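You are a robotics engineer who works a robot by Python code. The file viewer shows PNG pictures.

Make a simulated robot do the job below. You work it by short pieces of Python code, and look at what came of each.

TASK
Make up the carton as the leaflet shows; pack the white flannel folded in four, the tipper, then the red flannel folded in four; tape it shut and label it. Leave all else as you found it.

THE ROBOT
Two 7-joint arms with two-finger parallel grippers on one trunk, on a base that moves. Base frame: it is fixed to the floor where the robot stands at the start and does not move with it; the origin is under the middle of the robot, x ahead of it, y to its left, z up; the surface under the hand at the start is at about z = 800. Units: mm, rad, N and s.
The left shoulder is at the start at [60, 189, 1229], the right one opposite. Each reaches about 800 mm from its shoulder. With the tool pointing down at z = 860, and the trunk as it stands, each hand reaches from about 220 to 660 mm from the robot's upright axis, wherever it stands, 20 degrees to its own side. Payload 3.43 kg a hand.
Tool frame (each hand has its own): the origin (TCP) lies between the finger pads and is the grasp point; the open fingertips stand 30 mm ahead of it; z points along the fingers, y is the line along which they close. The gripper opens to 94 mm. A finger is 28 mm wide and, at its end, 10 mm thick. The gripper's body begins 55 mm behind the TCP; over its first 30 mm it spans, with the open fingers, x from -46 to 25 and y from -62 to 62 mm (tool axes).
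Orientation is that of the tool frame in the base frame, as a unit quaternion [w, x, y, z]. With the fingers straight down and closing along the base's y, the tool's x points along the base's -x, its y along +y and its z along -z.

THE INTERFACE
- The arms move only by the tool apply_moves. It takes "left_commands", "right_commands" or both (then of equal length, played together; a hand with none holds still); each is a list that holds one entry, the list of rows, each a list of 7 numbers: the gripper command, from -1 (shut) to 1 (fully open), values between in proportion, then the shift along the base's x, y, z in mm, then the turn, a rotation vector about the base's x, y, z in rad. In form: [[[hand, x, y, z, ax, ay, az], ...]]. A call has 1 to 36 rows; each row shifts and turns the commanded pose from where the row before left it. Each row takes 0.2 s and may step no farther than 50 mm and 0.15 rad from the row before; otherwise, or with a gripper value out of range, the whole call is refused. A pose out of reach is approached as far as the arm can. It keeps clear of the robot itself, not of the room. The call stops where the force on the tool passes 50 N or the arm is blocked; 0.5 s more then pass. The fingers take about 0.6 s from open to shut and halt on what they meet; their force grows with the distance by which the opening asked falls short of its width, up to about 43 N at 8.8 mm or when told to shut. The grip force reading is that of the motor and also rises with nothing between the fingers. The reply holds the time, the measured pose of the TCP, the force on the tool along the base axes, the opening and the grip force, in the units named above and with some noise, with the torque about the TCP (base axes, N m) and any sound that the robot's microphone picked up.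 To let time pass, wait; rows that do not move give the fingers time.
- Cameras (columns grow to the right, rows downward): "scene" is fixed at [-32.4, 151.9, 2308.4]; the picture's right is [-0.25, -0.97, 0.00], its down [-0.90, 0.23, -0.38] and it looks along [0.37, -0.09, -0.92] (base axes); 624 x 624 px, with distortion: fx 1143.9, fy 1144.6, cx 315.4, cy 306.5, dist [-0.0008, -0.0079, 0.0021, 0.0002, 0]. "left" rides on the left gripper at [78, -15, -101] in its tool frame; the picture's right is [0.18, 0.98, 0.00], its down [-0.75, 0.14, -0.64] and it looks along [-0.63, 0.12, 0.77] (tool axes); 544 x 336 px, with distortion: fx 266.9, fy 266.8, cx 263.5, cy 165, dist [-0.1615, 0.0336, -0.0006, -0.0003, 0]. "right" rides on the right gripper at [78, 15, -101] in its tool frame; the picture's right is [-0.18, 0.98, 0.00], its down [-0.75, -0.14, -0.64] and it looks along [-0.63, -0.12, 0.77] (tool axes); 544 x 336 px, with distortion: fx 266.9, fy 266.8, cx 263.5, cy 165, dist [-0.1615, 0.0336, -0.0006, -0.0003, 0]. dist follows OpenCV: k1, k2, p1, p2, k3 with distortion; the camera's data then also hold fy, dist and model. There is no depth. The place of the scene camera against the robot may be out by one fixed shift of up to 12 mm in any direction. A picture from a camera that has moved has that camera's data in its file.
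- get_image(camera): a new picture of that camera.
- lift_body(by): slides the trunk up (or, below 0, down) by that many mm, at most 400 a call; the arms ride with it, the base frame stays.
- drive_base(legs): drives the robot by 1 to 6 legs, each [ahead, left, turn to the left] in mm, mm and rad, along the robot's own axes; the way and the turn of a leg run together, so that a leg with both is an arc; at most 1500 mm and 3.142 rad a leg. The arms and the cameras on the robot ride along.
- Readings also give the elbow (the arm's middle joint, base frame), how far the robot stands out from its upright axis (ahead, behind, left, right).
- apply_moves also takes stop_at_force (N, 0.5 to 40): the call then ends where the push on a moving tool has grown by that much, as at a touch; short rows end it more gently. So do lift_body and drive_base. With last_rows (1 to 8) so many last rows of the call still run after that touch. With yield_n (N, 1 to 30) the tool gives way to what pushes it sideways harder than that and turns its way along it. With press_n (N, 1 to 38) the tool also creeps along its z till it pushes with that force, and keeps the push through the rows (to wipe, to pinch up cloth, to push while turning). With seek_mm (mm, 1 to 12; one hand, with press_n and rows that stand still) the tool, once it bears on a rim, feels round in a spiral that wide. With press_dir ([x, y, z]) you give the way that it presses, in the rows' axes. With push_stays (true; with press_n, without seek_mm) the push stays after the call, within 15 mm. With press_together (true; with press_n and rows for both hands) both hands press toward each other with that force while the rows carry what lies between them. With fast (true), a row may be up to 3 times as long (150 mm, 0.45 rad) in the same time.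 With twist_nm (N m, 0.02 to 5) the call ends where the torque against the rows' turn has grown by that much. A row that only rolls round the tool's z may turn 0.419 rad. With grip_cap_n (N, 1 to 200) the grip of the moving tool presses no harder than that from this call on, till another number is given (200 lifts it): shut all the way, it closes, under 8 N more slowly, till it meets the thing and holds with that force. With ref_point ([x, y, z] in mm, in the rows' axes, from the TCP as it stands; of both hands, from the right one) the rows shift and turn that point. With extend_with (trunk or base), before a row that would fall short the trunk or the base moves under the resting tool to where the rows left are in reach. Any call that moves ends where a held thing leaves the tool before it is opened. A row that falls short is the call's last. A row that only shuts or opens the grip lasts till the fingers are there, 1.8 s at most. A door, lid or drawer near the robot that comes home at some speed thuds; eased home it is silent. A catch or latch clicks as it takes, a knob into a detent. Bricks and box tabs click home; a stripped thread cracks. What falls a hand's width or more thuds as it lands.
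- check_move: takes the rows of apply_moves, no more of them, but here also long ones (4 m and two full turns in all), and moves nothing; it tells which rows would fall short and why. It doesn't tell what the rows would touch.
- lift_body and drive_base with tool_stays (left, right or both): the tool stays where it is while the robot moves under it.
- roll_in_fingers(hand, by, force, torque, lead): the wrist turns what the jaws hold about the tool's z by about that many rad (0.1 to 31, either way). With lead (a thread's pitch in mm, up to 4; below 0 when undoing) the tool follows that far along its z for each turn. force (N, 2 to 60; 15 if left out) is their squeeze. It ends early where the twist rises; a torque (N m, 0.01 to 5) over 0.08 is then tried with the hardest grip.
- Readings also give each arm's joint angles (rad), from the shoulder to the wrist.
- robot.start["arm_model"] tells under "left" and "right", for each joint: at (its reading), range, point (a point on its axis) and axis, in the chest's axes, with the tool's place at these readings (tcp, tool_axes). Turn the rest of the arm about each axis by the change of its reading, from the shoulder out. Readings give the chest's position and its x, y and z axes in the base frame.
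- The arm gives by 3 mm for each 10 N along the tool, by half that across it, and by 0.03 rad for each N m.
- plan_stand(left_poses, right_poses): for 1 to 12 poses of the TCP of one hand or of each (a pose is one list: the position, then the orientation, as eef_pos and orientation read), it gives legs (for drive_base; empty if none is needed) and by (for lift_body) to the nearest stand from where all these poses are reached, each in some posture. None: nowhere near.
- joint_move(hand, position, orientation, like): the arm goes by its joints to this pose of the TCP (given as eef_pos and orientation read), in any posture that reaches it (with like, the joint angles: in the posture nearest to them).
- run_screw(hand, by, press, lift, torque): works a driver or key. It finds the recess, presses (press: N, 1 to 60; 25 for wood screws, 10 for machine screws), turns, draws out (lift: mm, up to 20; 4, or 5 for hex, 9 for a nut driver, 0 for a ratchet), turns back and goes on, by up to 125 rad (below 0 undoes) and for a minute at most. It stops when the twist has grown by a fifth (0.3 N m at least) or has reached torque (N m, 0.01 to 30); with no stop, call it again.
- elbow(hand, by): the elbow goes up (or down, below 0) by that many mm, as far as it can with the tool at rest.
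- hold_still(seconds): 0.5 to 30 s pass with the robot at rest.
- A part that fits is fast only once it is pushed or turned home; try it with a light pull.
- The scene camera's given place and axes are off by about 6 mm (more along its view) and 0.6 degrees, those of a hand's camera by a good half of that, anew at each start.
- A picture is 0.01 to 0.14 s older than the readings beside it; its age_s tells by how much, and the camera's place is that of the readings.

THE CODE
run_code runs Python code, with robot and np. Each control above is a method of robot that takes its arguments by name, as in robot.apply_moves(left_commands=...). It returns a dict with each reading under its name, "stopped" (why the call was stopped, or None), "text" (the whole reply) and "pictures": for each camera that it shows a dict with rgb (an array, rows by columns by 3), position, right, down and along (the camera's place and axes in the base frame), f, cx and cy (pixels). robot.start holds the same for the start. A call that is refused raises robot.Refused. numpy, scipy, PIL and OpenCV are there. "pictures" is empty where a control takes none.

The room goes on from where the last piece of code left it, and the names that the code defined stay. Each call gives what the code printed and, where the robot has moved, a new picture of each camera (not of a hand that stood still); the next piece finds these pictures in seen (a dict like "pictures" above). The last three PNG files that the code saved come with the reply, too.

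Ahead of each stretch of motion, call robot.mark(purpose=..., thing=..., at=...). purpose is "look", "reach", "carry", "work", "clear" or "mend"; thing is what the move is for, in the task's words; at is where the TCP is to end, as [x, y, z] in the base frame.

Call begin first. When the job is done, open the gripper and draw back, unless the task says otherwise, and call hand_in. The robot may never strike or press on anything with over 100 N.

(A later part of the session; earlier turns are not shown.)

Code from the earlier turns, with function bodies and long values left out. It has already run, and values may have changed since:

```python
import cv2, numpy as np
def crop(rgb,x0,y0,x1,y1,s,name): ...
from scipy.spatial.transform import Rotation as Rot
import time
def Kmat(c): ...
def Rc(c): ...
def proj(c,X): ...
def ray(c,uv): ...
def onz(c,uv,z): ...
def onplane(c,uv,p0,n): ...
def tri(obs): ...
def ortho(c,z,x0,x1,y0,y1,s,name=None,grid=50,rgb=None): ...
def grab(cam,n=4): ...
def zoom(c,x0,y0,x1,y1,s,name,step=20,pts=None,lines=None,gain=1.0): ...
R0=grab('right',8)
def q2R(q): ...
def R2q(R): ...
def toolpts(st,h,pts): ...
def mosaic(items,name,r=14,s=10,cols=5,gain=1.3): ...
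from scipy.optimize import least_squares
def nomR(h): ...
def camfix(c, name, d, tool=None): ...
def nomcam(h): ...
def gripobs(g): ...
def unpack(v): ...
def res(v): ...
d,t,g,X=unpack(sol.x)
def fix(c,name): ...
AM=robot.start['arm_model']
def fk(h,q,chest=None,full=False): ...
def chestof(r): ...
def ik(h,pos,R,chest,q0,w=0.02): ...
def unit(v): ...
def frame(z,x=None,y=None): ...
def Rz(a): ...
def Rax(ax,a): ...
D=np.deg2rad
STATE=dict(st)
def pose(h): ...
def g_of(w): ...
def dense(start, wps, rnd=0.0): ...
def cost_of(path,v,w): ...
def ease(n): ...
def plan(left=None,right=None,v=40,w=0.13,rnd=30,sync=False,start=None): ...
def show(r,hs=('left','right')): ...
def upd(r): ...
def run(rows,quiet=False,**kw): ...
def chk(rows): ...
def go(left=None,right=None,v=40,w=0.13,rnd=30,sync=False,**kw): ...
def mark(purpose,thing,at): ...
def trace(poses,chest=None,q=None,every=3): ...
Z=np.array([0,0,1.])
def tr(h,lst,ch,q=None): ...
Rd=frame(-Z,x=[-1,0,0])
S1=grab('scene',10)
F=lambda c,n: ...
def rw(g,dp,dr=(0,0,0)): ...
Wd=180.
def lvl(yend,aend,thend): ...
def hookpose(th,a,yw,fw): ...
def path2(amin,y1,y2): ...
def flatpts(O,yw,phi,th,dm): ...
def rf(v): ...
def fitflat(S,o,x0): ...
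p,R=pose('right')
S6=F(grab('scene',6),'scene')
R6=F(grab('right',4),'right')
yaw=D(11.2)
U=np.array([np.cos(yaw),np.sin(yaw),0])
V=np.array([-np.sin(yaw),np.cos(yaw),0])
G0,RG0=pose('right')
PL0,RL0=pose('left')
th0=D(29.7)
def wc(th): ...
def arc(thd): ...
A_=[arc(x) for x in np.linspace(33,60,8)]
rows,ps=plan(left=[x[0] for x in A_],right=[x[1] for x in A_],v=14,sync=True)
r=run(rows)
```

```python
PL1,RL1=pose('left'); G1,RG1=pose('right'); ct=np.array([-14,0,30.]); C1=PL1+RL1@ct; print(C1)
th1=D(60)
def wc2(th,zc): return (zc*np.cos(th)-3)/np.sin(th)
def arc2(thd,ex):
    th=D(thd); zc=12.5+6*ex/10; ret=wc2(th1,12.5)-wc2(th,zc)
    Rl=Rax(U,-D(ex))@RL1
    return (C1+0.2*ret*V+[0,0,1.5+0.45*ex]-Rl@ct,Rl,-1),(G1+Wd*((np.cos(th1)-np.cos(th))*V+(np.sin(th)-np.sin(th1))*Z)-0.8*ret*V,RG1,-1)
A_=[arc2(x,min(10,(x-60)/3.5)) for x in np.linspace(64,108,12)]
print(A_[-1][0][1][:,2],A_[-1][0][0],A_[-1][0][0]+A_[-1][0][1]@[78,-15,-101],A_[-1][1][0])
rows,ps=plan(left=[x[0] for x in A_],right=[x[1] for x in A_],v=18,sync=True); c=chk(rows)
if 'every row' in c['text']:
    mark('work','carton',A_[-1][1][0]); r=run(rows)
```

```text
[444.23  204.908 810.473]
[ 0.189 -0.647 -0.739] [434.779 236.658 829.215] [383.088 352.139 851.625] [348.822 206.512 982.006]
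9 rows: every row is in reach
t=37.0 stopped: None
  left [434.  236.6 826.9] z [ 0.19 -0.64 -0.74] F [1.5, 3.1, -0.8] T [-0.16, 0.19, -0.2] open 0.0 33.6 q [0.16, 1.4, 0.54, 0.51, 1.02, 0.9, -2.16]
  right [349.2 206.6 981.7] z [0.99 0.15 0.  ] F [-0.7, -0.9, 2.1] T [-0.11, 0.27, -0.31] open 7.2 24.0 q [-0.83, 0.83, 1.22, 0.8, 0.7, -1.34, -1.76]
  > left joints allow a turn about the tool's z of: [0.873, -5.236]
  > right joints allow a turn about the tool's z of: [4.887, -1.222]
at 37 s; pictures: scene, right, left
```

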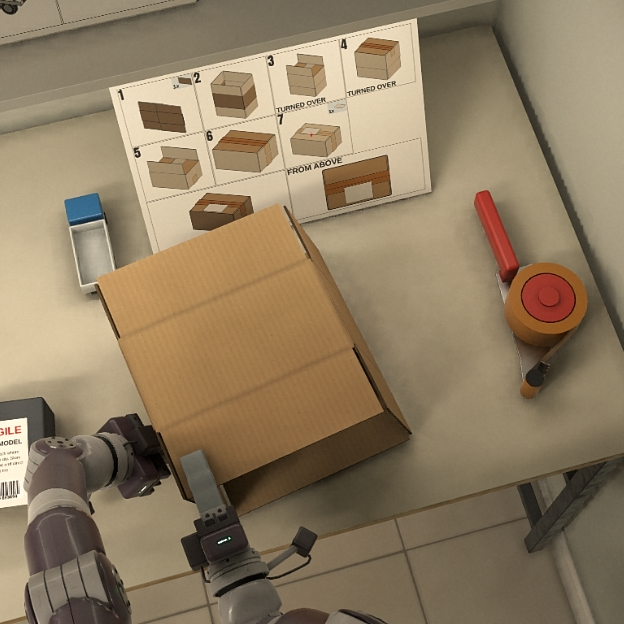

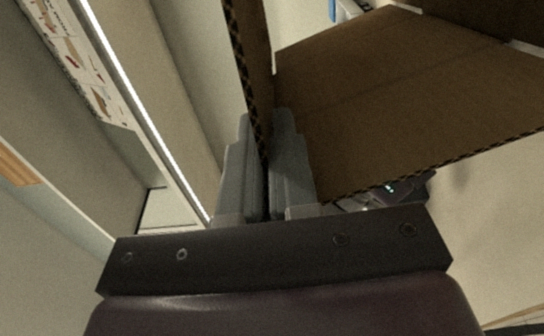

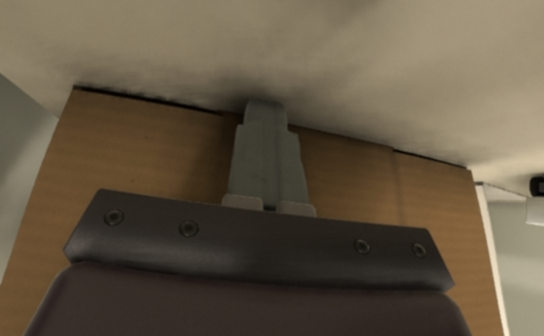

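```python
Sc=F(S1,'scene'); r0=camfix(R0,'right',d['right'],t['right'])
print('roller top',tri([(Sc,(534.5,377.5)),(r0,(107.7,161.7))]))
print('blade tip top',tri([(Sc,(549.5,364.5)),(r0,(97,172.5))]))
print('blade root top',tri([(Sc,(540.5,361)),(r0,(105.5,176))]))
print('roller bottom near',onz(Sc,(529,398.5),803),onz(r0,(123,129.5),803))
for z in (852,856,860):
    print(z,'roller',onz(Sc,(534.5,377.5),z),'r',np.linalg.norm(onz(Sc,(525.5,377.5),z)-onz(Sc,(543.5,377.5),z))/2,'roll',onz(Sc,(547.7,297.5),z),np.linalg.norm(onz(Sc,(508.5,297.5),z)-onz(Sc,(587.5,297.5),z))/2,'blade',onz(Sc,(549.5,364.5),z),onz(Sc,(540.5,361),z))
for z in (835,845,855):
    print(z,'handle',[onz(Sc,u,z).round(1) for u in ((476.5,193),(487.5,190),(506,269),(518,265))])
print('plate',[onz(Sc,u,803).round(1) for u in ((495.5,274),(504,303),(511.5,331),(519.5,357),(522.5,380),(502,282))])
o=ortho(Sc,856,380,760,-400,-200,3.5,'a.png',grid=20)
zoom(R0,80,120,150,200,14,'b.png',step=10,gain=1.8)
```

```text
roller top (array([ 409.102, -253.302,  852.186]), [0.5506171416778108, 0.5506171416775381])
blade tip top (array([ 422.524, -279.077,  850.821]), [0.3562505798231728, 0.35625057982305947])
blade root top (array([ 429.079, -268.662,  852.681]), [1.0101693044188074, 1.010169304418589])
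roller bottom near [ 396.958 -249.79   803.   ] [ 396.456 -248.451  803.   ]
852 roller [ 409.663 -253.119  852.   ] r 12.07752577612156 roll [ 516.912 -307.607  852.   ] 54.60796592396992 blade [ 422.487 -278.577  852.   ] [ 430.196 -268.388  852.   ]
856 roller [ 408.467 -252.007  856.   ] r 12.044238766870922 roll [ 515.42  -306.344  856.   ] 54.45746027400788 blade [ 421.256 -277.395  856.   ] [ 428.944 -267.233  856.   ]
860 roller [ 407.271 -250.894  860.   ] r 12.010951757620342 roll [ 513.929 -305.081  860.   ] 54.306954624045844 blade [ 420.025 -276.212  860.   ] [ 427.692 -266.078  860.   ]
835 handle [array([ 706.4, -265.2,  835. ]), array([ 707.3, -282.3,  835. ]), array([ 579.3, -269.7,  835. ]), array([ 581.2, -288.1,  835. ])]
845 handle [array([ 701.5, -262.4,  845. ]), array([ 702.4, -279.3,  845. ]), array([ 575.2, -266.9,  845. ]), array([ 577.1, -285.2,  845. ])]
855 handle [array([ 696.5, -259.6,  855. ]), array([ 697.4, -276.4,  855. ]), array([ 571.1, -264. ,  855. ]), array([ 573. , -282.2,  855. ])]
plate [array([ 588.5, -261.8,  803. ]), array([ 542. , -259.9,  803. ]), array([ 498.4, -257.1,  803. ]), array([ 458.3, -255.9,  803. ]), array([ 424.8, -249.5,  803. ]), array([ 574.2, -267. ,  803. ])]
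at 37 s; pictures: a.png, b.png
```

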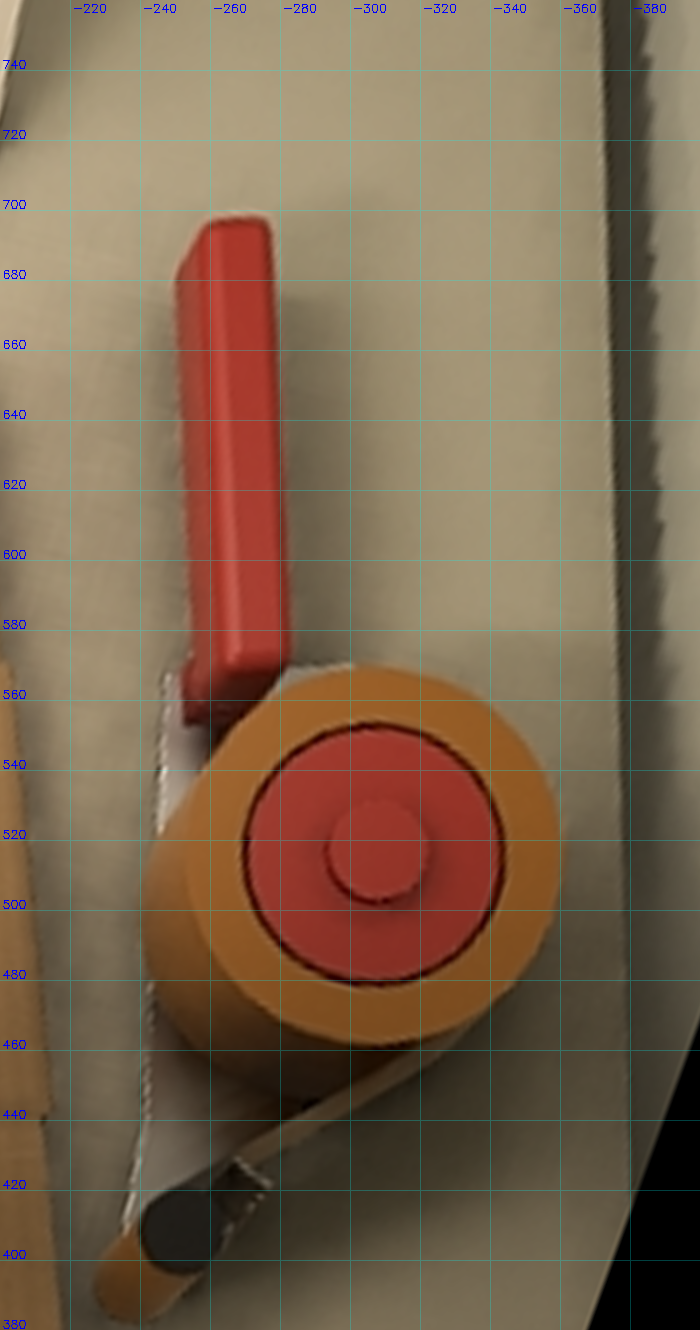

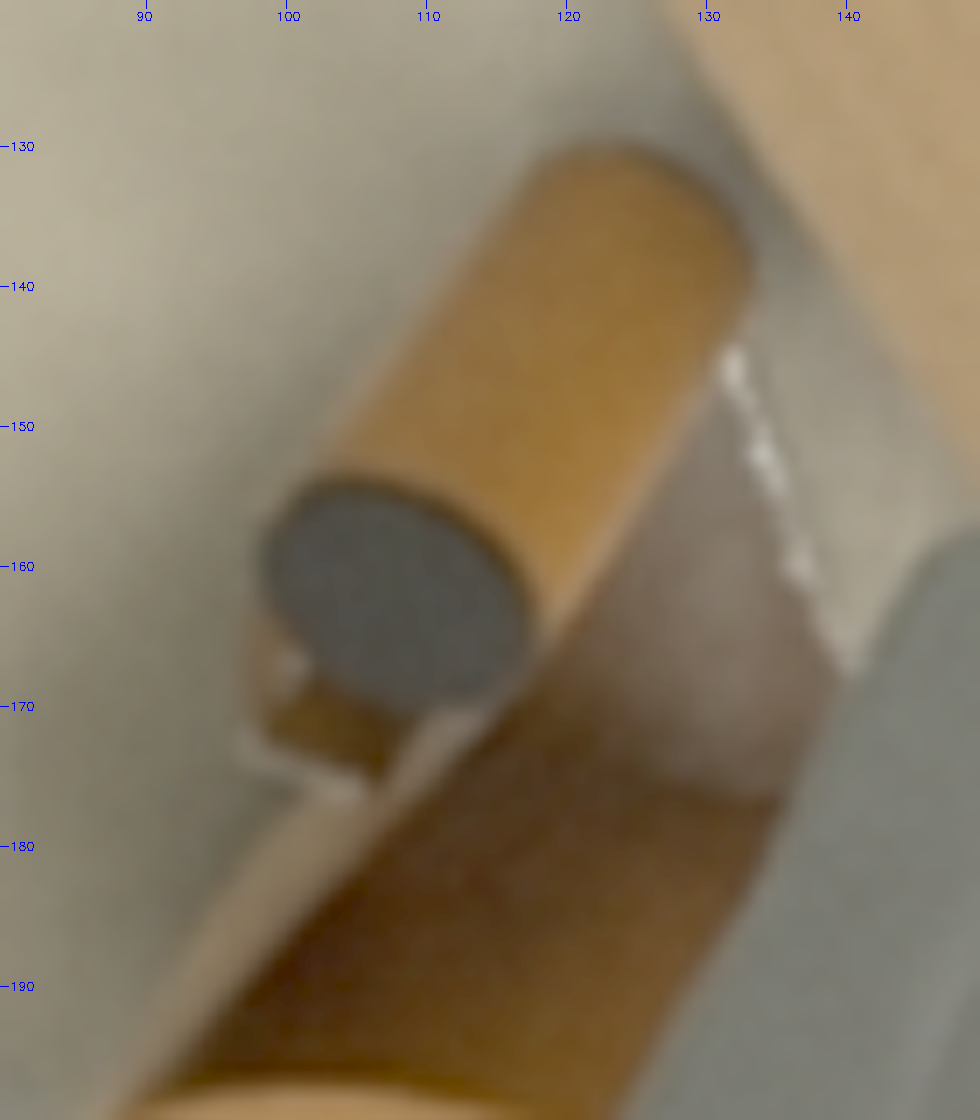

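```python
def fk_fast_build(h):
    m=AM[h]; A=np.array([unit(a) for a in m['axis']]); O=np.array(m['point'],float); at=np.array(m['at']); T0=np.array(m['tcp']); R0_=np.array(m['tool_axes']).T
    u_,_,vt=np.linalg.svd(R0_); R0_=u_@vt
    Ks=[np.array([[0,-a[2],a[1]],[a[2],0,-a[0]],[-a[1],a[0],0]]) for a in A]; K2=[k@k for k in Ks]; I=np.eye(3)
    def f(q):
        R=I; p=np.zeros(3); pts=np.zeros((7,3)); ax=np.zeros((7,3))
        for i in range(7):
            pts[i]=R@O[i]+p; ax[i]=R@A[i]; dq=q[i]-at[i]; Ri=I+np.sin(dq)*Ks[i]+(1-np.cos(dq))*K2[i]
            p=p+R@(O[i]-Ri@O[i]); R=R@Ri
        return R@T0+p,R@R0_,pts,ax
    return f
FK={h:fk_fast_build(h) for h in('left','right')}
def ik2(h,pos,R,chest,q0,it=40,mg=0.05):
    cp,cR=chest; pos=cR.T@(np.array(pos,float)-cp); R=cR.T@R
    rg=np.array(AM[h]['range']); lo=rg[:,0]+mg; hi=rg[:,1]-mg; q=np.clip(np.array(q0,float),lo,hi)
    for k in range(it):
        T,Rt,pts,ax=FK[h](q); e=np.concatenate([(pos-T)/200,Rot.from_matrix(R@Rt.T).as_rotvec()])
        if np.linalg.norm(e)<1e-3: break
        J=np.vstack([np.cross(ax,T-pts).T/200,ax.T]); free=np.ones(7,bool)
        for _ in range(3):
            Jf=J*free; dq=Jf.T@np.linalg.solve(Jf@Jf.T+2e-3*np.eye(6),e)
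            bad=((q<=lo+1e-6)&(dq<0))|((q>=hi-1e-6)&(dq>0))
            if not bad.any(): break
            free&=~bad
        dq*=min(1,0.4/max(abs(dq).max(),1e-9)); q=np.clip(q+dq,lo,hi)
    return q,np.linalg.norm(e[:3])*200,np.linalg.norm(e[3:]),cp+pts@cR.T
GL=190.
def stroke(c,top,beta,flip=False):
    tdir=Rz(-beta)@np.array([-1,0,0.]); zt=Rz(-beta)@np.array([0,1,0.]); out=[]
    for s,dz,E in((-160,-55,97),(-145,-55,97),(-145,12,90),(-60,12,55),(40,12,35),(145,12,32),(145,-55,32),(150,-55,70),(180,60,60)):
        h=tdir*np.cos(D(E))+Z*np.sin(D(E)); out.append((np.array([c[0],c[1],top+dz])+s*tdir+GL*h,frame(zt,x=h if flip else -h)))
    return out
def evalpath(h,lst,ch,q):
    worst=0;Q=[];PT=[]
    for p_,R_ in lst:
        q,e1,e2,pts=ik2(h,p_,R_,ch,q); worst=max(worst,e1+200*e2); Q.append(q); PT.append(pts)
    return worst,np.array(Q),np.array(PT)
t0=time.time()
for beta in (0,D(15),D(30)):
  for xb in (-200,-130,-60,0):
    s_=''
    for yb in (40,100,170):
      for zt_ in (1330,1415):
        ch=(np.array([xb,yb,zt_],float),np.eye(3)); w=[]
        for top in (1025,938):
            w.append(evalpath('right',stroke((440,90),top,beta),ch,[0,1,0.6,0.8,-1.57,-1.5,0.5])[0])
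        s_+=' y%d z%d: %3.0f %3.0f |'%(yb,zt_,*w)
    print(round(np.degrees(beta)),xb,s_)
print(time.time()-t0)
```

```text
0 -200  y40 z1330: 265 279 | y40 z1415: 281 250 | y100 z1330: 271 282 | y100 z1415: 284 250 | y170 z1330: 267 287 | y170 z1415: 289 256 |
0 -130  y40 z1330: 391 153 | y40 z1415: 152 184 | y100 z1330: 399 153 | y100 z1415: 152 184 | y170 z1330: 407 159 | y170 z1415: 158 192 |
0 -60  y40 z1330: 424  86 | y40 z1415:  85 121 | y100 z1330: 436  85 | y100 z1415:  85 121 | y170 z1330:  66  93 | y170 z1415:  92 129 |
0 0  y40 z1330:   0  39 | y40 z1415:  29 335 | y100 z1330:   0  37 | y100 z1415:  29 351 | y170 z1330: 481  37 | y170 z1415:  36 351 |
15 -200  y40 z1330: 290 165 | y40 z1415: 164 196 | y100 z1330: 377 166 | y100 z1415: 165 196 | y170 z1330: 380 174 | y170 z1415: 173 205 |
15 -130  y40 z1330: 392  96 | y40 z1415:  96 131 | y100 z1330: 404  99 | y100 z1415:  98 133 | y170 z1330: 412 109 | y170 z1415: 108 142 |
15 -60  y40 z1330:   0  41 | y40 z1415:  29 296 | y100 z1330:   1  33 | y100 z1415:  32 317 | y170 z1330:  21  44 | y170 z1415:  43  84 |
15 0  y40 z1330:   1   1 | y40 z1415:   1 339 | y100 z1330:  31  31 | y100 z1415:  31  24 | y170 z1330:   0   0 | y170 z1415:   0  36 |
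30 -200  y40 z1330: 290 104 | y40 z1415: 103 141 | y100 z1330: 371 106 | y100 z1415: 106 142 | y170 z1330: 381 117 | y170 z1415: 117 151 |
30 -130  y40 z1330:   0  33 | y40 z1415:  32 231 | y100 z1330:   7  38 | y100 z1415:  38  80 | y170 z1330: 410  52 | y170 z1415:  51  92 |
30 -60  y40 z1330:   0   0 | y40 z1415:   0 268 | y100 z1330:   0   0 | y100 z1415:   0 311 | y170 z1330:   9   9 | y170 z1415:   9  35 |
30 0  y40 z1330:   0   0 | y40 z1415:   0   0 | y100 z1330:   0   0 | y100 z1415:   0   0 | y170 z1330:  19  19 | y170 z1415:  19  37 |
3.851369857788086
at 37 s; pictures: none, as the robot has not moved
```

```python
def stroke(c,top,beta,flip=False):
    tdir=Rz(-beta)@np.array([-1,0,0.]); zt=Rz(-beta)@np.array([0,1,0.]); out=[]
    for s,dz,E in((-155,-52,92),(-145,-52,92),(-145,12,88),(-60,12,65),(40,12,48),(145,12,38),(145,-52,38),(148,-52,70),(165,60,70)):
        h=tdir*np.cos(D(E))+Z*np.sin(D(E)); out.append((np.array([c[0],c[1],top+dz])+s*tdir+GL*h,frame(zt,x=h if flip else -h)))
    return out
resu=[]
for beta in (0,15,30,45):
  for dx in (460,490,520,550,580):
    for dy in (-160,-80,0,80):
      for zt_ in (1290,1350,1415):
        ch=(np.array([0,0,zt_],float),np.eye(3)); S=stroke((dx,dy),1025,D(beta))
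        w,Q,PT=evalpath('right',S,ch,[0,1,0.6,0.8,-1.57,-1.5,0.5])
        if w>3: continue
        tips_=np.array([p_-102*R_[:,0] for p_,R_ in S]); wr=PT[:,5]
        m1=np.linalg.norm(wr[:,:2],axis=1).min(); m2=np.linalg.norm(tips_[:,:2],axis=1).min()
        ext=np.linalg.norm(wr-PT[:,1],axis=1).max()
        resu.append((min(m1-60,m2-15),beta,dx,dy,zt_,m1,m2,ext,Q[:,5].min()))
for x in sorted(resu,reverse=True)[:25]: print(np.round(x,2))
```

```text
[ 210.31   30.    550.   -160.   1290.    270.31  226.83  590.34   -1.72]
[ 208.28   45.    580.     80.   1290.    268.28  467.19  507.4    -1.25]
[ 208.28   45.    580.     80.   1350.    268.28  467.19  525.67   -1.28]
[ 208.25   45.    580.     80.   1415.    268.25  467.19  552.31   -1.31]
[ 188.06   30.    580.    -80.   1290.    248.06  276.89  592.28   -1.68]
[ 186.38   45.    580.   -160.   1350.    246.38  331.89  573.61   -1.71]
[ 186.33   45.    580.   -160.   1290.    246.33  331.89  556.96   -1.66]
[ 183.47   45.    550.     80.   1290.    243.47  447.52  478.44   -1.29]
[ 183.46   45.    550.     80.   1350.    243.46  447.52  497.79   -1.33]
[ 183.44   45.    550.     80.   1415.    243.44  447.52  525.66   -1.38]
[ 182.09   30.    520.   -160.   1350.    249.96  197.09  580.16   -1.8 ]
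[ 182.09   30.    520.   -160.   1290.    249.87  197.09  563.76   -1.78]
[ 175.42   45.    580.      0.   1350.    235.42  411.61  530.25   -1.46]
[ 175.42   45.    580.      0.   1290.    235.42  411.61  512.13   -1.41]
[ 175.42   45.    580.      0.   1415.    235.42  411.61  556.41   -1.47]
[ 167.83   30.    580.     80.   1290.    227.83  369.71  573.52   -1.42]
[ 167.83   30.    580.     80.   1350.    227.83  369.71  589.87   -1.4 ]
[ 167.31   45.    580.    -80.   1415.    227.31  365.22  572.1    -1.62]
[ 167.31   45.    580.    -80.   1350.    227.31  365.22  546.59   -1.62]
[ 167.3    45.    580.    -80.   1290.    227.3   365.22  528.84   -1.56]
[ 164.33   30.    580.      0.   1350.    224.33  316.67  593.57   -1.59]
[ 164.33   30.    580.      0.   1290.    224.33  316.67  577.67   -1.56]
[ 161.6    30.    550.    -80.   1290.    221.6   249.52  564.12   -1.77]
[ 161.6    30.    550.    -80.   1350.    221.6   249.52  580.78   -1.81]
[ 159.94   45.    520.     80.   1290.    219.94  426.78  449.6    -1.33]
at 37 s; pictures: none, as the robot has not moved
```

```python
G2,RG2=pose('right'); th2=D(108)
wp=[(G2+Wd*((np.cos(th2)-np.cos(D(x)))*V+(np.sin(D(x))-np.sin(th2))*Z)-6*(108-x)/24*V,RG2,-1) for x in (102,96,90,84)]
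wp[-1]=(wp[-1][0]+[0,0,4],RG2,-1)
mark('carry','carton',wp[-1][0]+[0,0,185])
go(right=wp,v=25,rnd=0)
r=upd(robot.lift_body(by=185)); show(r); print(r['chest position'])
```

```text
t=38.3 stopped: None
  right [364.7 127.8 992.4] z [ 0.99  0.16 -0.01] F [-0.5, 0.6, 0.3] T [-0.01, 0.45, -0.27] open 7.2 24.4 q [-0.62, 0.66, 1.34, 0.94, 0.47, -1.4, -1.66]
  > right joints allow a turn about the tool's z of: [4.712, -1.396]
t=41.2 stopped: None
  left [ 434.7  236.1 1011.8] z [ 0.19 -0.64 -0.74] F [1.1, 1.6, -0.7] T [-0.13, 0.15, -0.17] open 0.0 33.4 q [0.16, 1.37, 0.56, 0.51, 1.02, 0.9, -2.16]
  right [ 366.   128.4 1177.1] z [ 0.99  0.16 -0.  ] F [-0.3, 0.3, 0.9] T [0.0, 0.46, -0.22] open 7.2 23.6 q [-0.62, 0.64, 1.36, 0.94, 0.48, -1.39, -1.66]
[-149.9, 101.8, 1407.1]
at 41 s; pictures: scene, right, left
```

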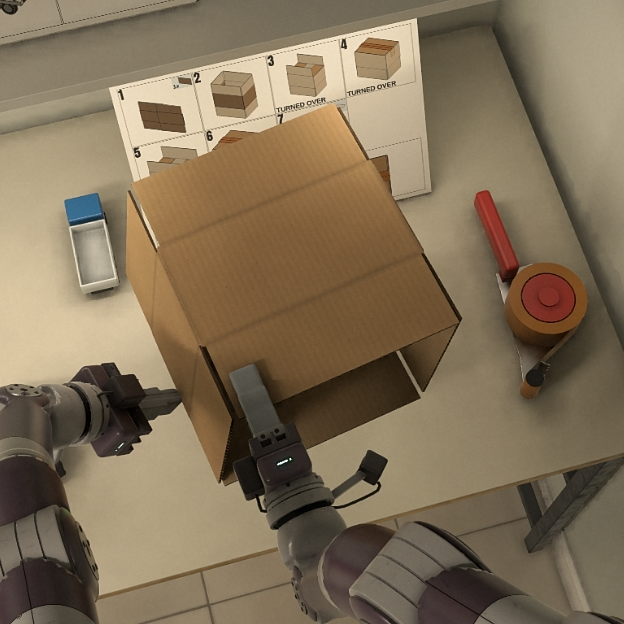

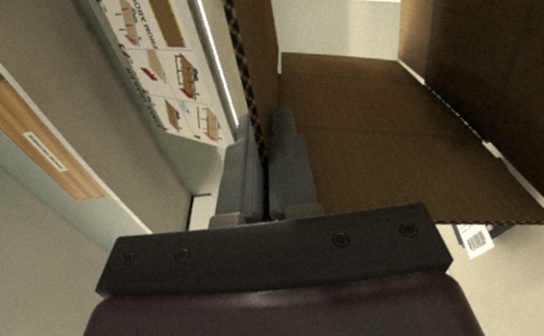

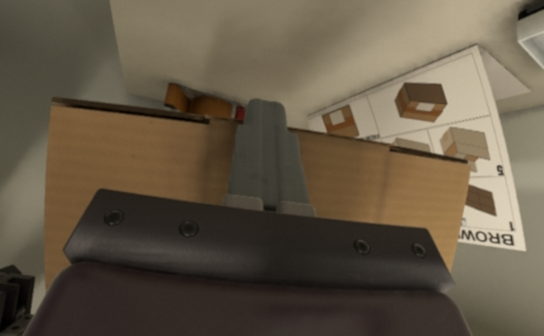

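```python
BL,BW,HL,HS,FL,TH,SL=260.,180.,66.,63.,89.7,3.,2.8
def tube(c,Rb,th=np.pi/2,fa=None):
    # tube frame: x along long panels, y across, z along the tube. Panels: 'yp','ym' long; 'xp','xm' short. fa[(panel,end)] = inward fold angle
    fa=fa or {}; ex=np.array([1.,0,0]); e2=np.array([np.cos(th),np.sin(th),0]); out={}
    for n,mid,al,half,H,nn in(('yp',BW/2*e2,ex,BL/2,HL,np.array([0,1.,0])),('ym',-BW/2*e2,ex,BL/2,HL,np.array([0,-1.,0])),('xp',BL/2*ex,e2,BW/2,HS,np.array([np.sin(th),-np.cos(th),0])),('xm',-BL/2*ex,e2,BW/2,HS,-np.array([np.sin(th),-np.cos(th),0]))):
        out[n]=np.array([mid+TH/2*nn+s1*half*al+s2*H*Z for s1,s2 in((-1,-1),(1,-1),(1,1),(-1,1))])
        for e in(1,-1):
            a=fa.get((n,e),0); dv=e*Z*np.cos(a)-nn*np.sin(a); no=nn*np.cos(a)+e*Z*np.sin(a); h0=mid+e*H*Z+TH/2*no
            out[(n,e)]=np.array([h0-(half-SL)*al,h0+(half-SL)*al,h0+(half-SL)*al+FL*dv,h0-(half-SL)*al+FL*dv])
    return {k:np.array(c)+v@Rb.T for k,v in out.items()}
def tlines(T,keys=None): return [(v[i],v[(i+1)%4]) for k,v in T.items() if keys is None or k in keys for i in range(4)]
def fittube(obs,c0,R0,th0=np.pi/2,fa0=None,free_tilt=True,fixz=None,fixth=False):
    fa0=fa0 or {}; ks=list(fa0)
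    def un(v):
        c=np.array([v[0],v[1],v[2] if fixz is None else fixz]); rv=v[3:6] if free_tilt else np.array([0,0,v[5]])
        return c,Rot.from_rotvec(rv).as_matrix()@R0,(th0 if fixth else v[6]),{k:v[7+i] for i,k in enumerate(ks)}
    v0=np.array([*c0,0,0,0,th0]+[fa0[k] for k in ks],float)
    def f(v):
        T=tube(*un(v)); return np.concatenate([proj(cam,T[k][i])[0]-uv for cam,k,i,uv in obs]+[(v-v0)*np.array([1e-3]*3+[0.1]*4+[0.5]*len(ks))])
    s=least_squares(f,v0,x_scale='jac'); o=un(s.x)
    print('c',o[0].round(1),'x',o[1][:,0].round(3),'z',o[1][:,2].round(3),'yaw %.1f th %.1f'%(np.degrees(np.arctan2(o[1][1,0],o[1][0,0])),np.degrees(o[2])),{k:round(np.degrees(a),1) for k,a in o[3].items()},'res',f(s.x)[:2*len(obs)].round(1)); return o
S7=F(grab('scene',6),'scene'); R7=F(grab('right',6),'right')
Rb0=np.array([-V,Z,-U]).T; print(np.linalg.det(Rb0))
obs=[(S7,('yp',-1),3,(133.5,181)),(S7,('yp',-1),2,(338,105.5)),(S7,('yp',1),2,(459,322)),(S7,('ym',1),2,(419,398.5)),(S7,('xp',1),3,(424,391)),(S7,('xm',1),3,(222,482)),(S7,('xm',-1),2,(129,191)),(S7,('xm',-1),3,(126,256)),(S7,('yp',1),0,(206,347))]
o=fittube(obs,[520,50,1085],Rb0,fa0={('yp',1):0})
zoom(S7,100,80,480,520,2.8,'a.png',lines=tlines(tube(*o))); zoom(R7,200,0,544,250,4,'b.png',lines=tlines(tube(*o)),gain=1.8)
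```

```text
1.0
c [ 510.4   65.2 1084.5] x [ 0.179 -0.983 -0.031] z [-0.984 -0.179 -0.014] yaw -79.7 th 82.3 {('yp', 1): np.float64(-15.9)} res [-1.7  0.4 -0.3  0.2  2.  -0.   0.7 -1.5 -1.5  1.3 -1.5 -3.9  0.3 -4.2  2.1  4.5 -0.   3.4]
at 41 s; pictures: a.png, b.png
```

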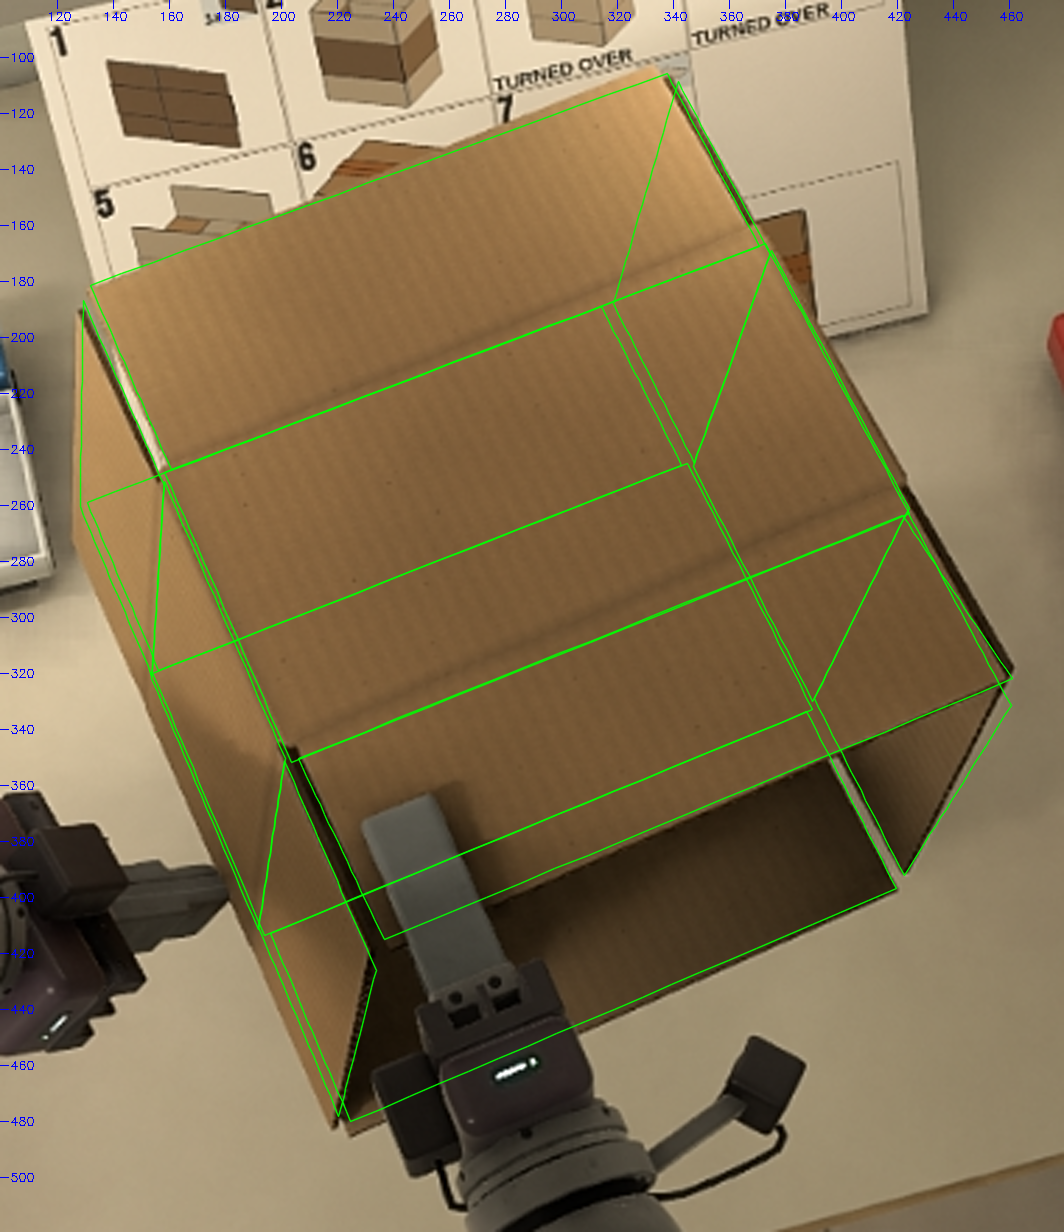

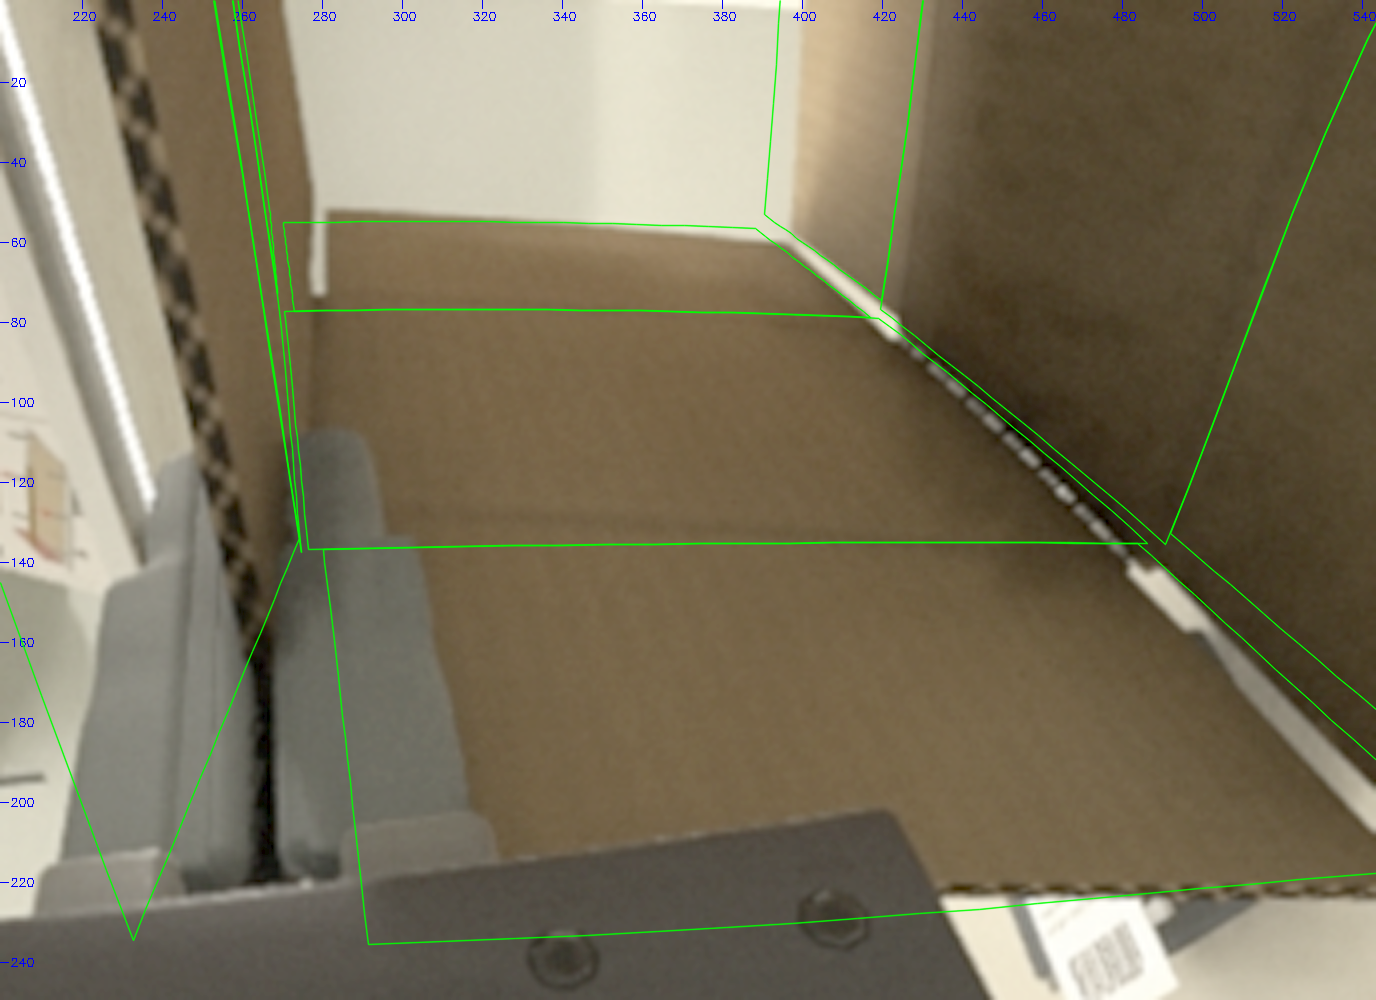

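```python
obs=[(S7,('yp',-1),3,(132,182)),(S7,('yp',-1),2,(335,103.5)),(S7,('yp',1),2,(459,322)),(S7,('ym',1),2,(419,398.5)),(S7,('xp',1),3,(424,391)),(S7,('xm',1),3,(220,482)),(S7,('xm',-1),2,(128.5,191)),(S7,('xm',-1),3,(126,272)),(S7,('yp',1),0,(205,346)),(S7,('yp',1),1,(422,252)),(S7,('yp',-1),0,(158,245.5)),
(R7,('xm',-1),2,(281,52)),(R7,('xm',-1),3,(396,59.5)),(R7,('xm',-1),1,(281,73))]
o=fittube(obs,[520,50,1085],Rb0,fa0={('yp',1):0})
zoom(S7,100,80,480,520,2.4,'a.png',lines=tlines(tube(*o)))
p,R=pose('right'); print('centre in tool',R.T@(o[0]-p))
def gp(pitch,yw): return Rz(D(yw))@frame([np.cos(D(pitch)),0,-np.sin(D(pitch))],x=[0,-1,0])
Rl=Rz(D(-20))@Rd
for ys in (28,32,36):
    wr=[([362,135,1185],gp(15,18),-1),([345,150,1192],gp(35,ys),-1),([325,165,1190],gp(60,ys),-1),([300,185,1175],gp(90,59),-1)]
    rows,ps=plan(right=wr,v=30,w=0.09,rnd=0); chk(rows)
```

```text
c [ 510.9   67.1 1085.7] x [ 0.187 -0.982  0.005] z [-0.981 -0.187  0.056] yaw -79.2 th 78.3 {('yp', 1): np.float64(2.6)} res [-0.3  1.7 -0.3 -0.4 -0.   0.   1.  -2.  -1.4  0.5 -0.8  0.2  0.8 -1.9  1.2 -1.   0.2 -1.1 -1.2  1.2  2.1  0.5 -0.7  0.5  2.4  1.3 -0.9  0.8]
centre in tool [ 83.636  90.601 133.812]
22 rows: every row is in reach
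22 rows: right hand would fall short: row 18, 19, 20, 21 (row 18: joint 3, 5 at its end (1 is at the shoulder); short by 5.0 mm and 0.087 rad; another posture of the arm reaches the last pose; with extend_with the robot looks for a place from which the rows are in reach)
22 rows: right hand would fall short: row 16, 19, 20, 21 (row 16: the arm can't take that pose from this posture; short by 4.0 mm and 0.07 rad; another posture of the arm reaches the last pose; with extend_with the robot looks for a place from which the rows are in reach)
at 41 s; pictures: scene, a.png
```

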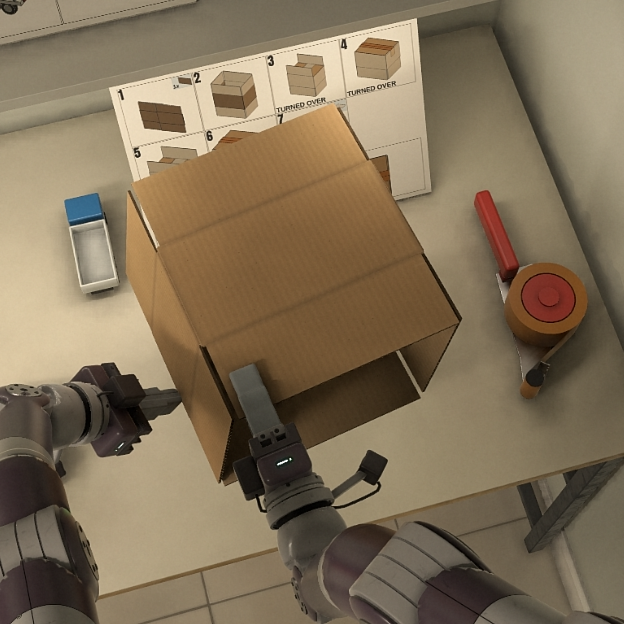

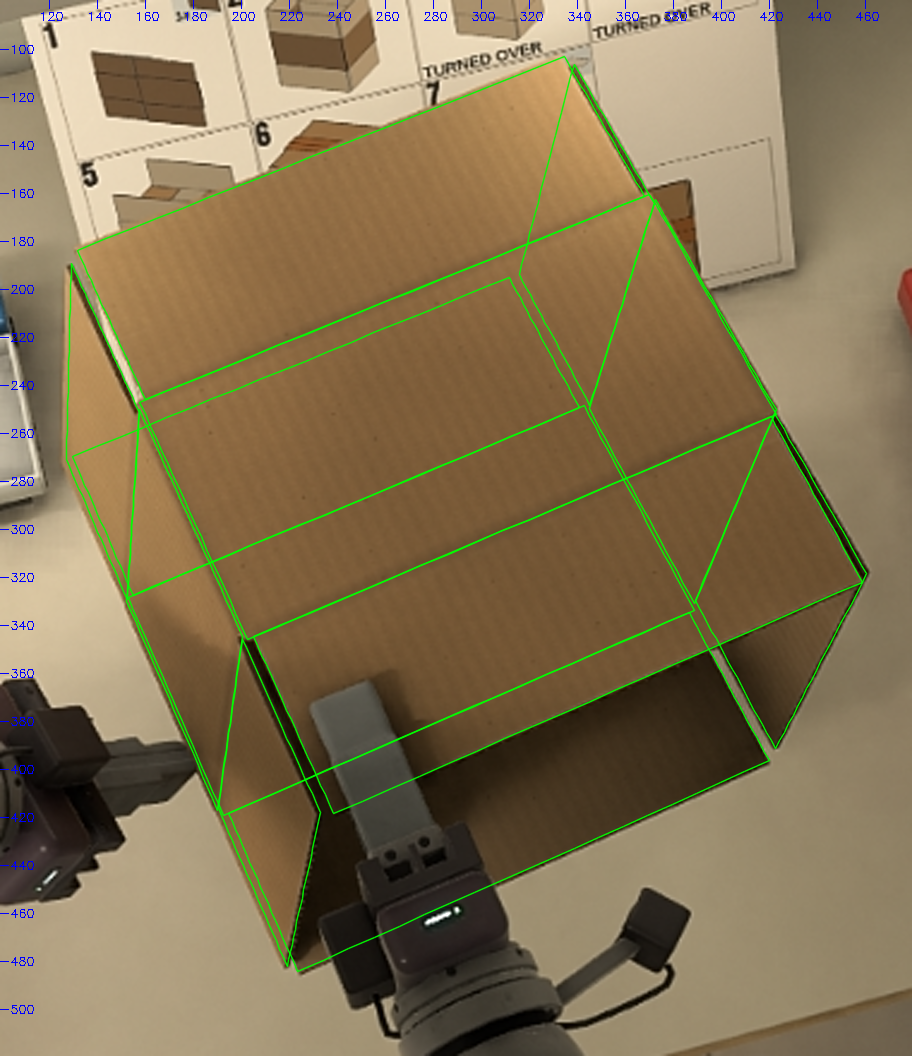

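```python
yaw=D(10.6); U=np.array([np.cos(yaw),np.sin(yaw),0]); V=np.array([-np.sin(yaw),np.cos(yaw),0])
PL,RL=pose('left'); K=PL+RL@np.array([-14,0,30.]); G3,RG3=pose('right')
Dh=G3+(22+3)*V+[0,0,-2.5]   # hinge D beside the grip
def dirn(al): return -V*np.cos(al)+Z*np.sin(al)
rel=Dh-K; print(K,Dh,rel@V,rel@Z,np.degrees(np.arctan2(rel@Z,-rel@V)))
def over(al,ph,s=156,off=0):
    al=D(al); Dn=K+s*dirn(al)+3*dirn(al-np.pi/2)+(rel@U)*U-off*V; Rr=Rax(-U,D(ph))
    return (Dn+Rr@(G3-Dh),Rr@RG3,-1)
print(Rax(-U,D(-20))@(-V))
wp=[over(81,0,160),over(90,-4),over(97,-14),over(100,-26),over(98,-14),over(94,-4),over(88,0,156,22)]
rows,ps=plan(right=wp,v=20,w=0.07,rnd=0); c=chk(rows); print([w[0].round() for w in wp])
```

```text
[443.694 206.933 998.979] [ 361.401  152.973 1174.6  ] -37.90071448500303 175.62112977196944 77.82179355354293
[ 0.173 -0.924 -0.342]
17 rows: every row is in reach
[array([ 364.,  138., 1159.]), array([ 360.,  163., 1156.]), array([ 356.,  182., 1151.]), array([ 354.,  191., 1144.]), array([ 356.,  184., 1150.]), array([ 358.,  173., 1156.]), array([ 365.,  136., 1157.])]
at 41 s; pictures: scene
```

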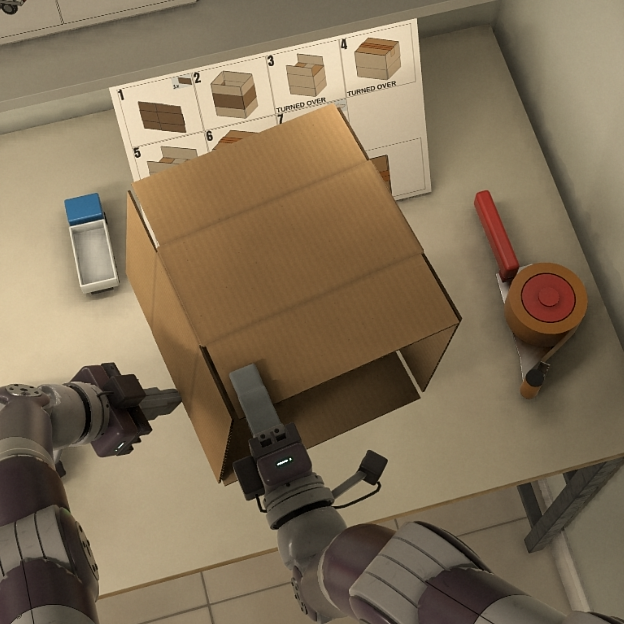

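```python
mark('work','carton',wp[3][0]); r=go(right=wp[:4],v=20,w=0.07,rnd=0); show(r,['left'])
S8=F(grab('scene',3),'scene'); zoom(S8,40,80,480,560,2,'a.png')
mark('work','carton',wp[-1][0]); r=go(right=wp[4:],v=25,w=0.09,rnd=0); show(r,['left'])
```

```text
t=43.6 stopped: None
  right [ 353.6  191.1 1144.7] z [ 0.99  0.16 -0.01] F [-0.4, -0.6, 0.8] T [-0.12, 0.43, -0.28] open 7.2 24.2 q [-0.79, 0.86, 1.27, 0.74, 0.66, -1.34, -1.29]
  > right joints allow a turn about the tool's z of: [4.363, -1.745]
t=43.6 stopped: None
  left [ 434.6  236.8 1012.2] z [ 0.19 -0.64 -0.74] F [1.1, 2.6, -1.1] T [-0.15, 0.15, -0.17] open 0.0 32.9 q [0.16, 1.37, 0.56, 0.51, 1.02, 0.9, -2.16]
  > right joints allow a turn about the tool's z of: [4.363, -1.745]
t=46.2 stopped: None
  right [ 363.6  134.2 1157.7] z [ 0.99  0.16 -0.01] F [-0.5, 0.8, 0.5] T [0.05, 0.51, -0.14] open 7.2 23.9 q [-0.64, 0.74, 1.32, 0.9, 0.49, -1.4, -1.65]
  > right joints allow a turn about the tool's z of: [4.712, -1.396]
t=46.2 stopped: None
  left [ 434.6  236.3 1012.1] z [ 0.19 -0.65 -0.74] F [1.5, 1.0, -0.7] T [-0.16, 0.14, -0.17] open 0.0 33.4 q [0.16, 1.37, 0.56, 0.51, 1.02, 0.9, -2.16]
  > right joints allow a turn about the tool's z of: [4.712, -1.396]
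at 46 s; pictures: scene, right, a.png
```

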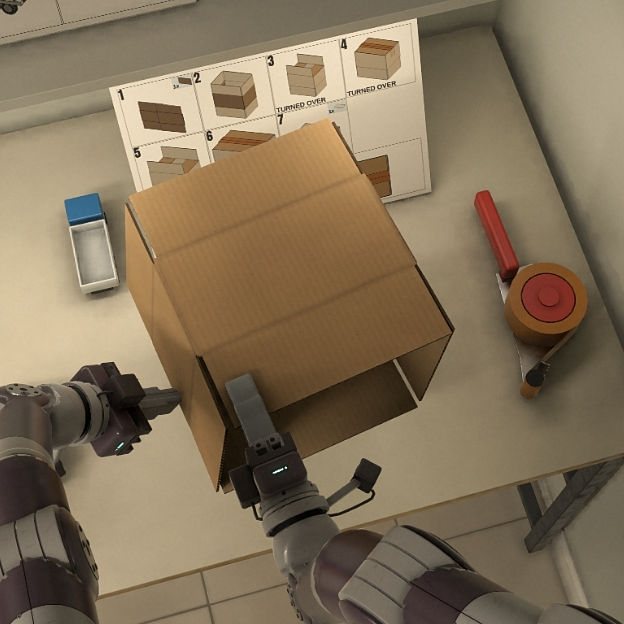

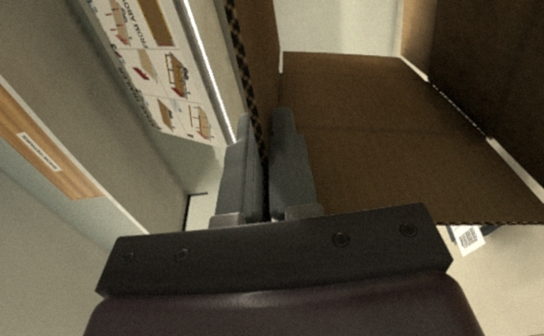

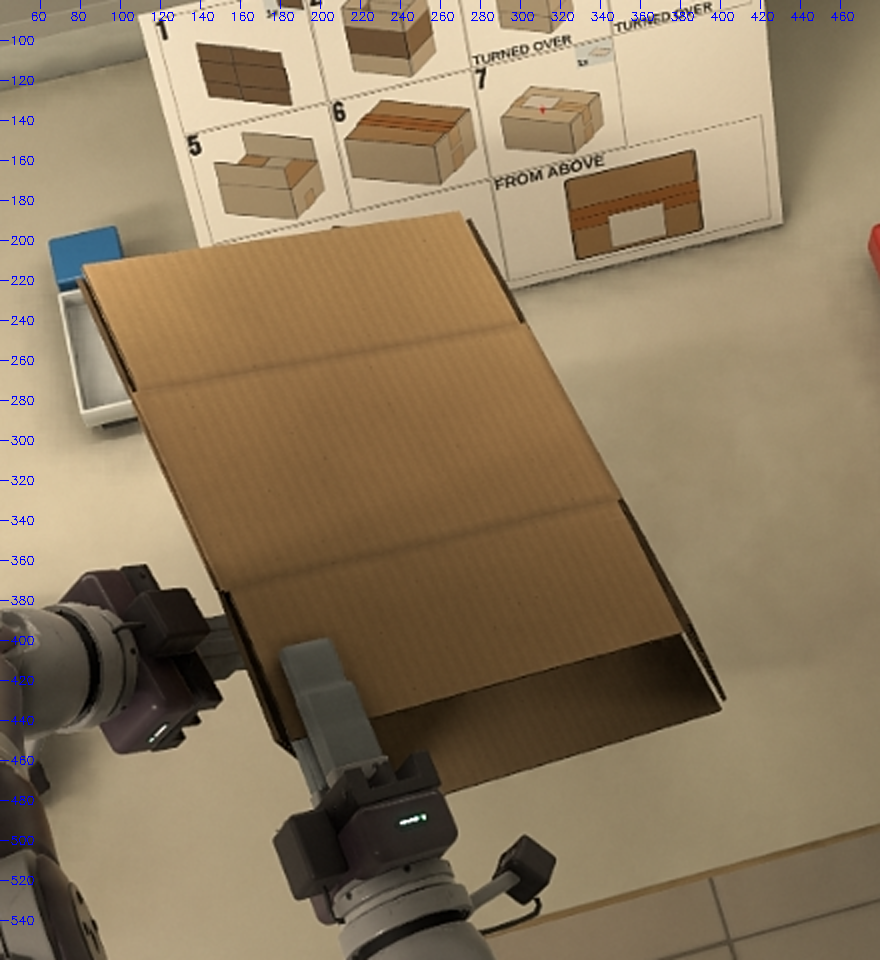

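```python
Rl=Rz(D(-35))@Rd
wl=[([400,320,1060],None,-1),([290,440,1170],Rl,-1)]
rows,ps=plan(left=wl,v=40,rnd=40); chk(rows)
wr=[([362,140,1185],gp(12,17),-1),([345,150,1192],gp(35,28),-1),([325,165,1190],gp(60,28),-1),([300,185,1175],gp(90,59),-1)]
rowsR,psR=plan(right=wr,v=30,w=0.09,rnd=0)
nL=len(rows['left']); print(nL,len(rowsR['right']))
both={'left':rows['left']+[rw(-1,[0,0,0])]*(len(rowsR['right'])+3-nL),'right':[rw(-1,[0,0,0])]*3+rowsR['right']}
c=chk(both)
if 'every row' in c['text']:
    mark('carry','carton',wr[-1][0]); r=run(both)
```

```text
11 rows: every row is in reach
11 22
25 rows: every row is in reach
t=52.4 stopped: None
  left [ 289.6  438.4 1170. ] z [-0. -0. -1.] F [0.5, 0.1, -0.8] T [-0.02, 0.06, 0.01] open 0.0 33.4 q [0.37, 0.46, 0.74, 1.36, -0.0, 0.58, -0.98]
  right [ 300.2  185.5 1175.4] z [ 0.  0. -1.] F [0.1, 0.0, -1.6] T [0.17, 0.06, 0.01] open 7.2 23.7 q [-0.61, 1.07, -0.22, 1.63, 0.0, 0.66, -2.0]
  > left joints allow a turn about the tool's z of: [1.92, -3.84]
  > right joints allow a turn about the tool's z of: [4.887, -0.873]
at 52 s; pictures: scene, right, left
```

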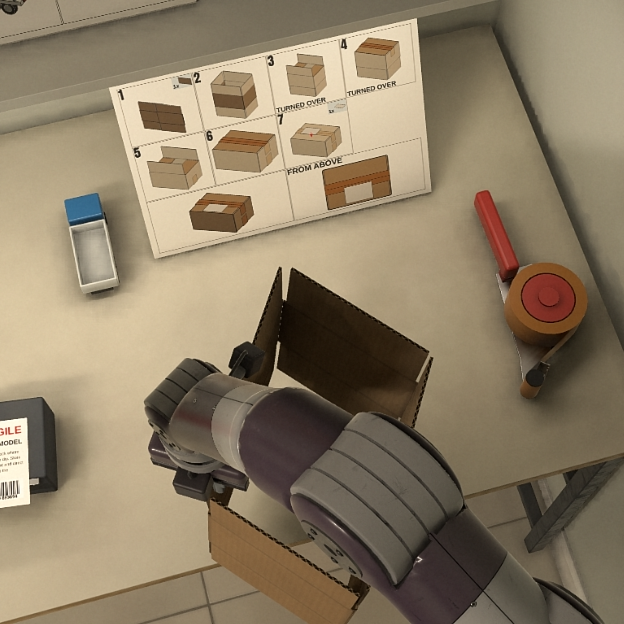

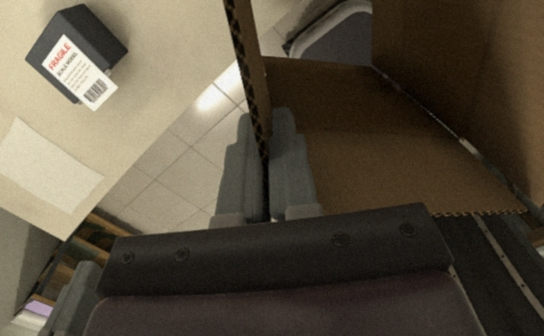

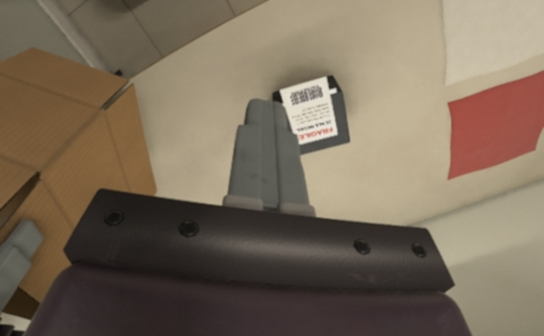

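```python
S8=F(grab('scene',6),'scene'); R8=F(grab('right',6),'right'); L8=F(grab('left',6),'left'); st8=dict(STATE)
p,R=pose('right'); Rb0=np.array([R[:,0],-R[:,1],-R[:,2]]).T; c0=p+R@np.array([84,90,134])
obs=[(S8,('xp',1),2,(281,266)),(S8,('ym',1),2,(432,356)),(S8,('xp',1),3,(292,268)),(S8,('xm',1),3,(357,596))]
T=tube(c0,Rb0,D(75))
zoom(S8,130,240,460,624,3,'a.png',lines=tlines(T)); zoom(R8,200,0,544,250,4,'b.png',lines=tlines(T),gain=1.8); zoom(L8,0,20,200,300,4,'c.png',lines=tlines(T),gain=1.3)
```

```text
at 52 s; pictures: a.png, b.png, c.png
```

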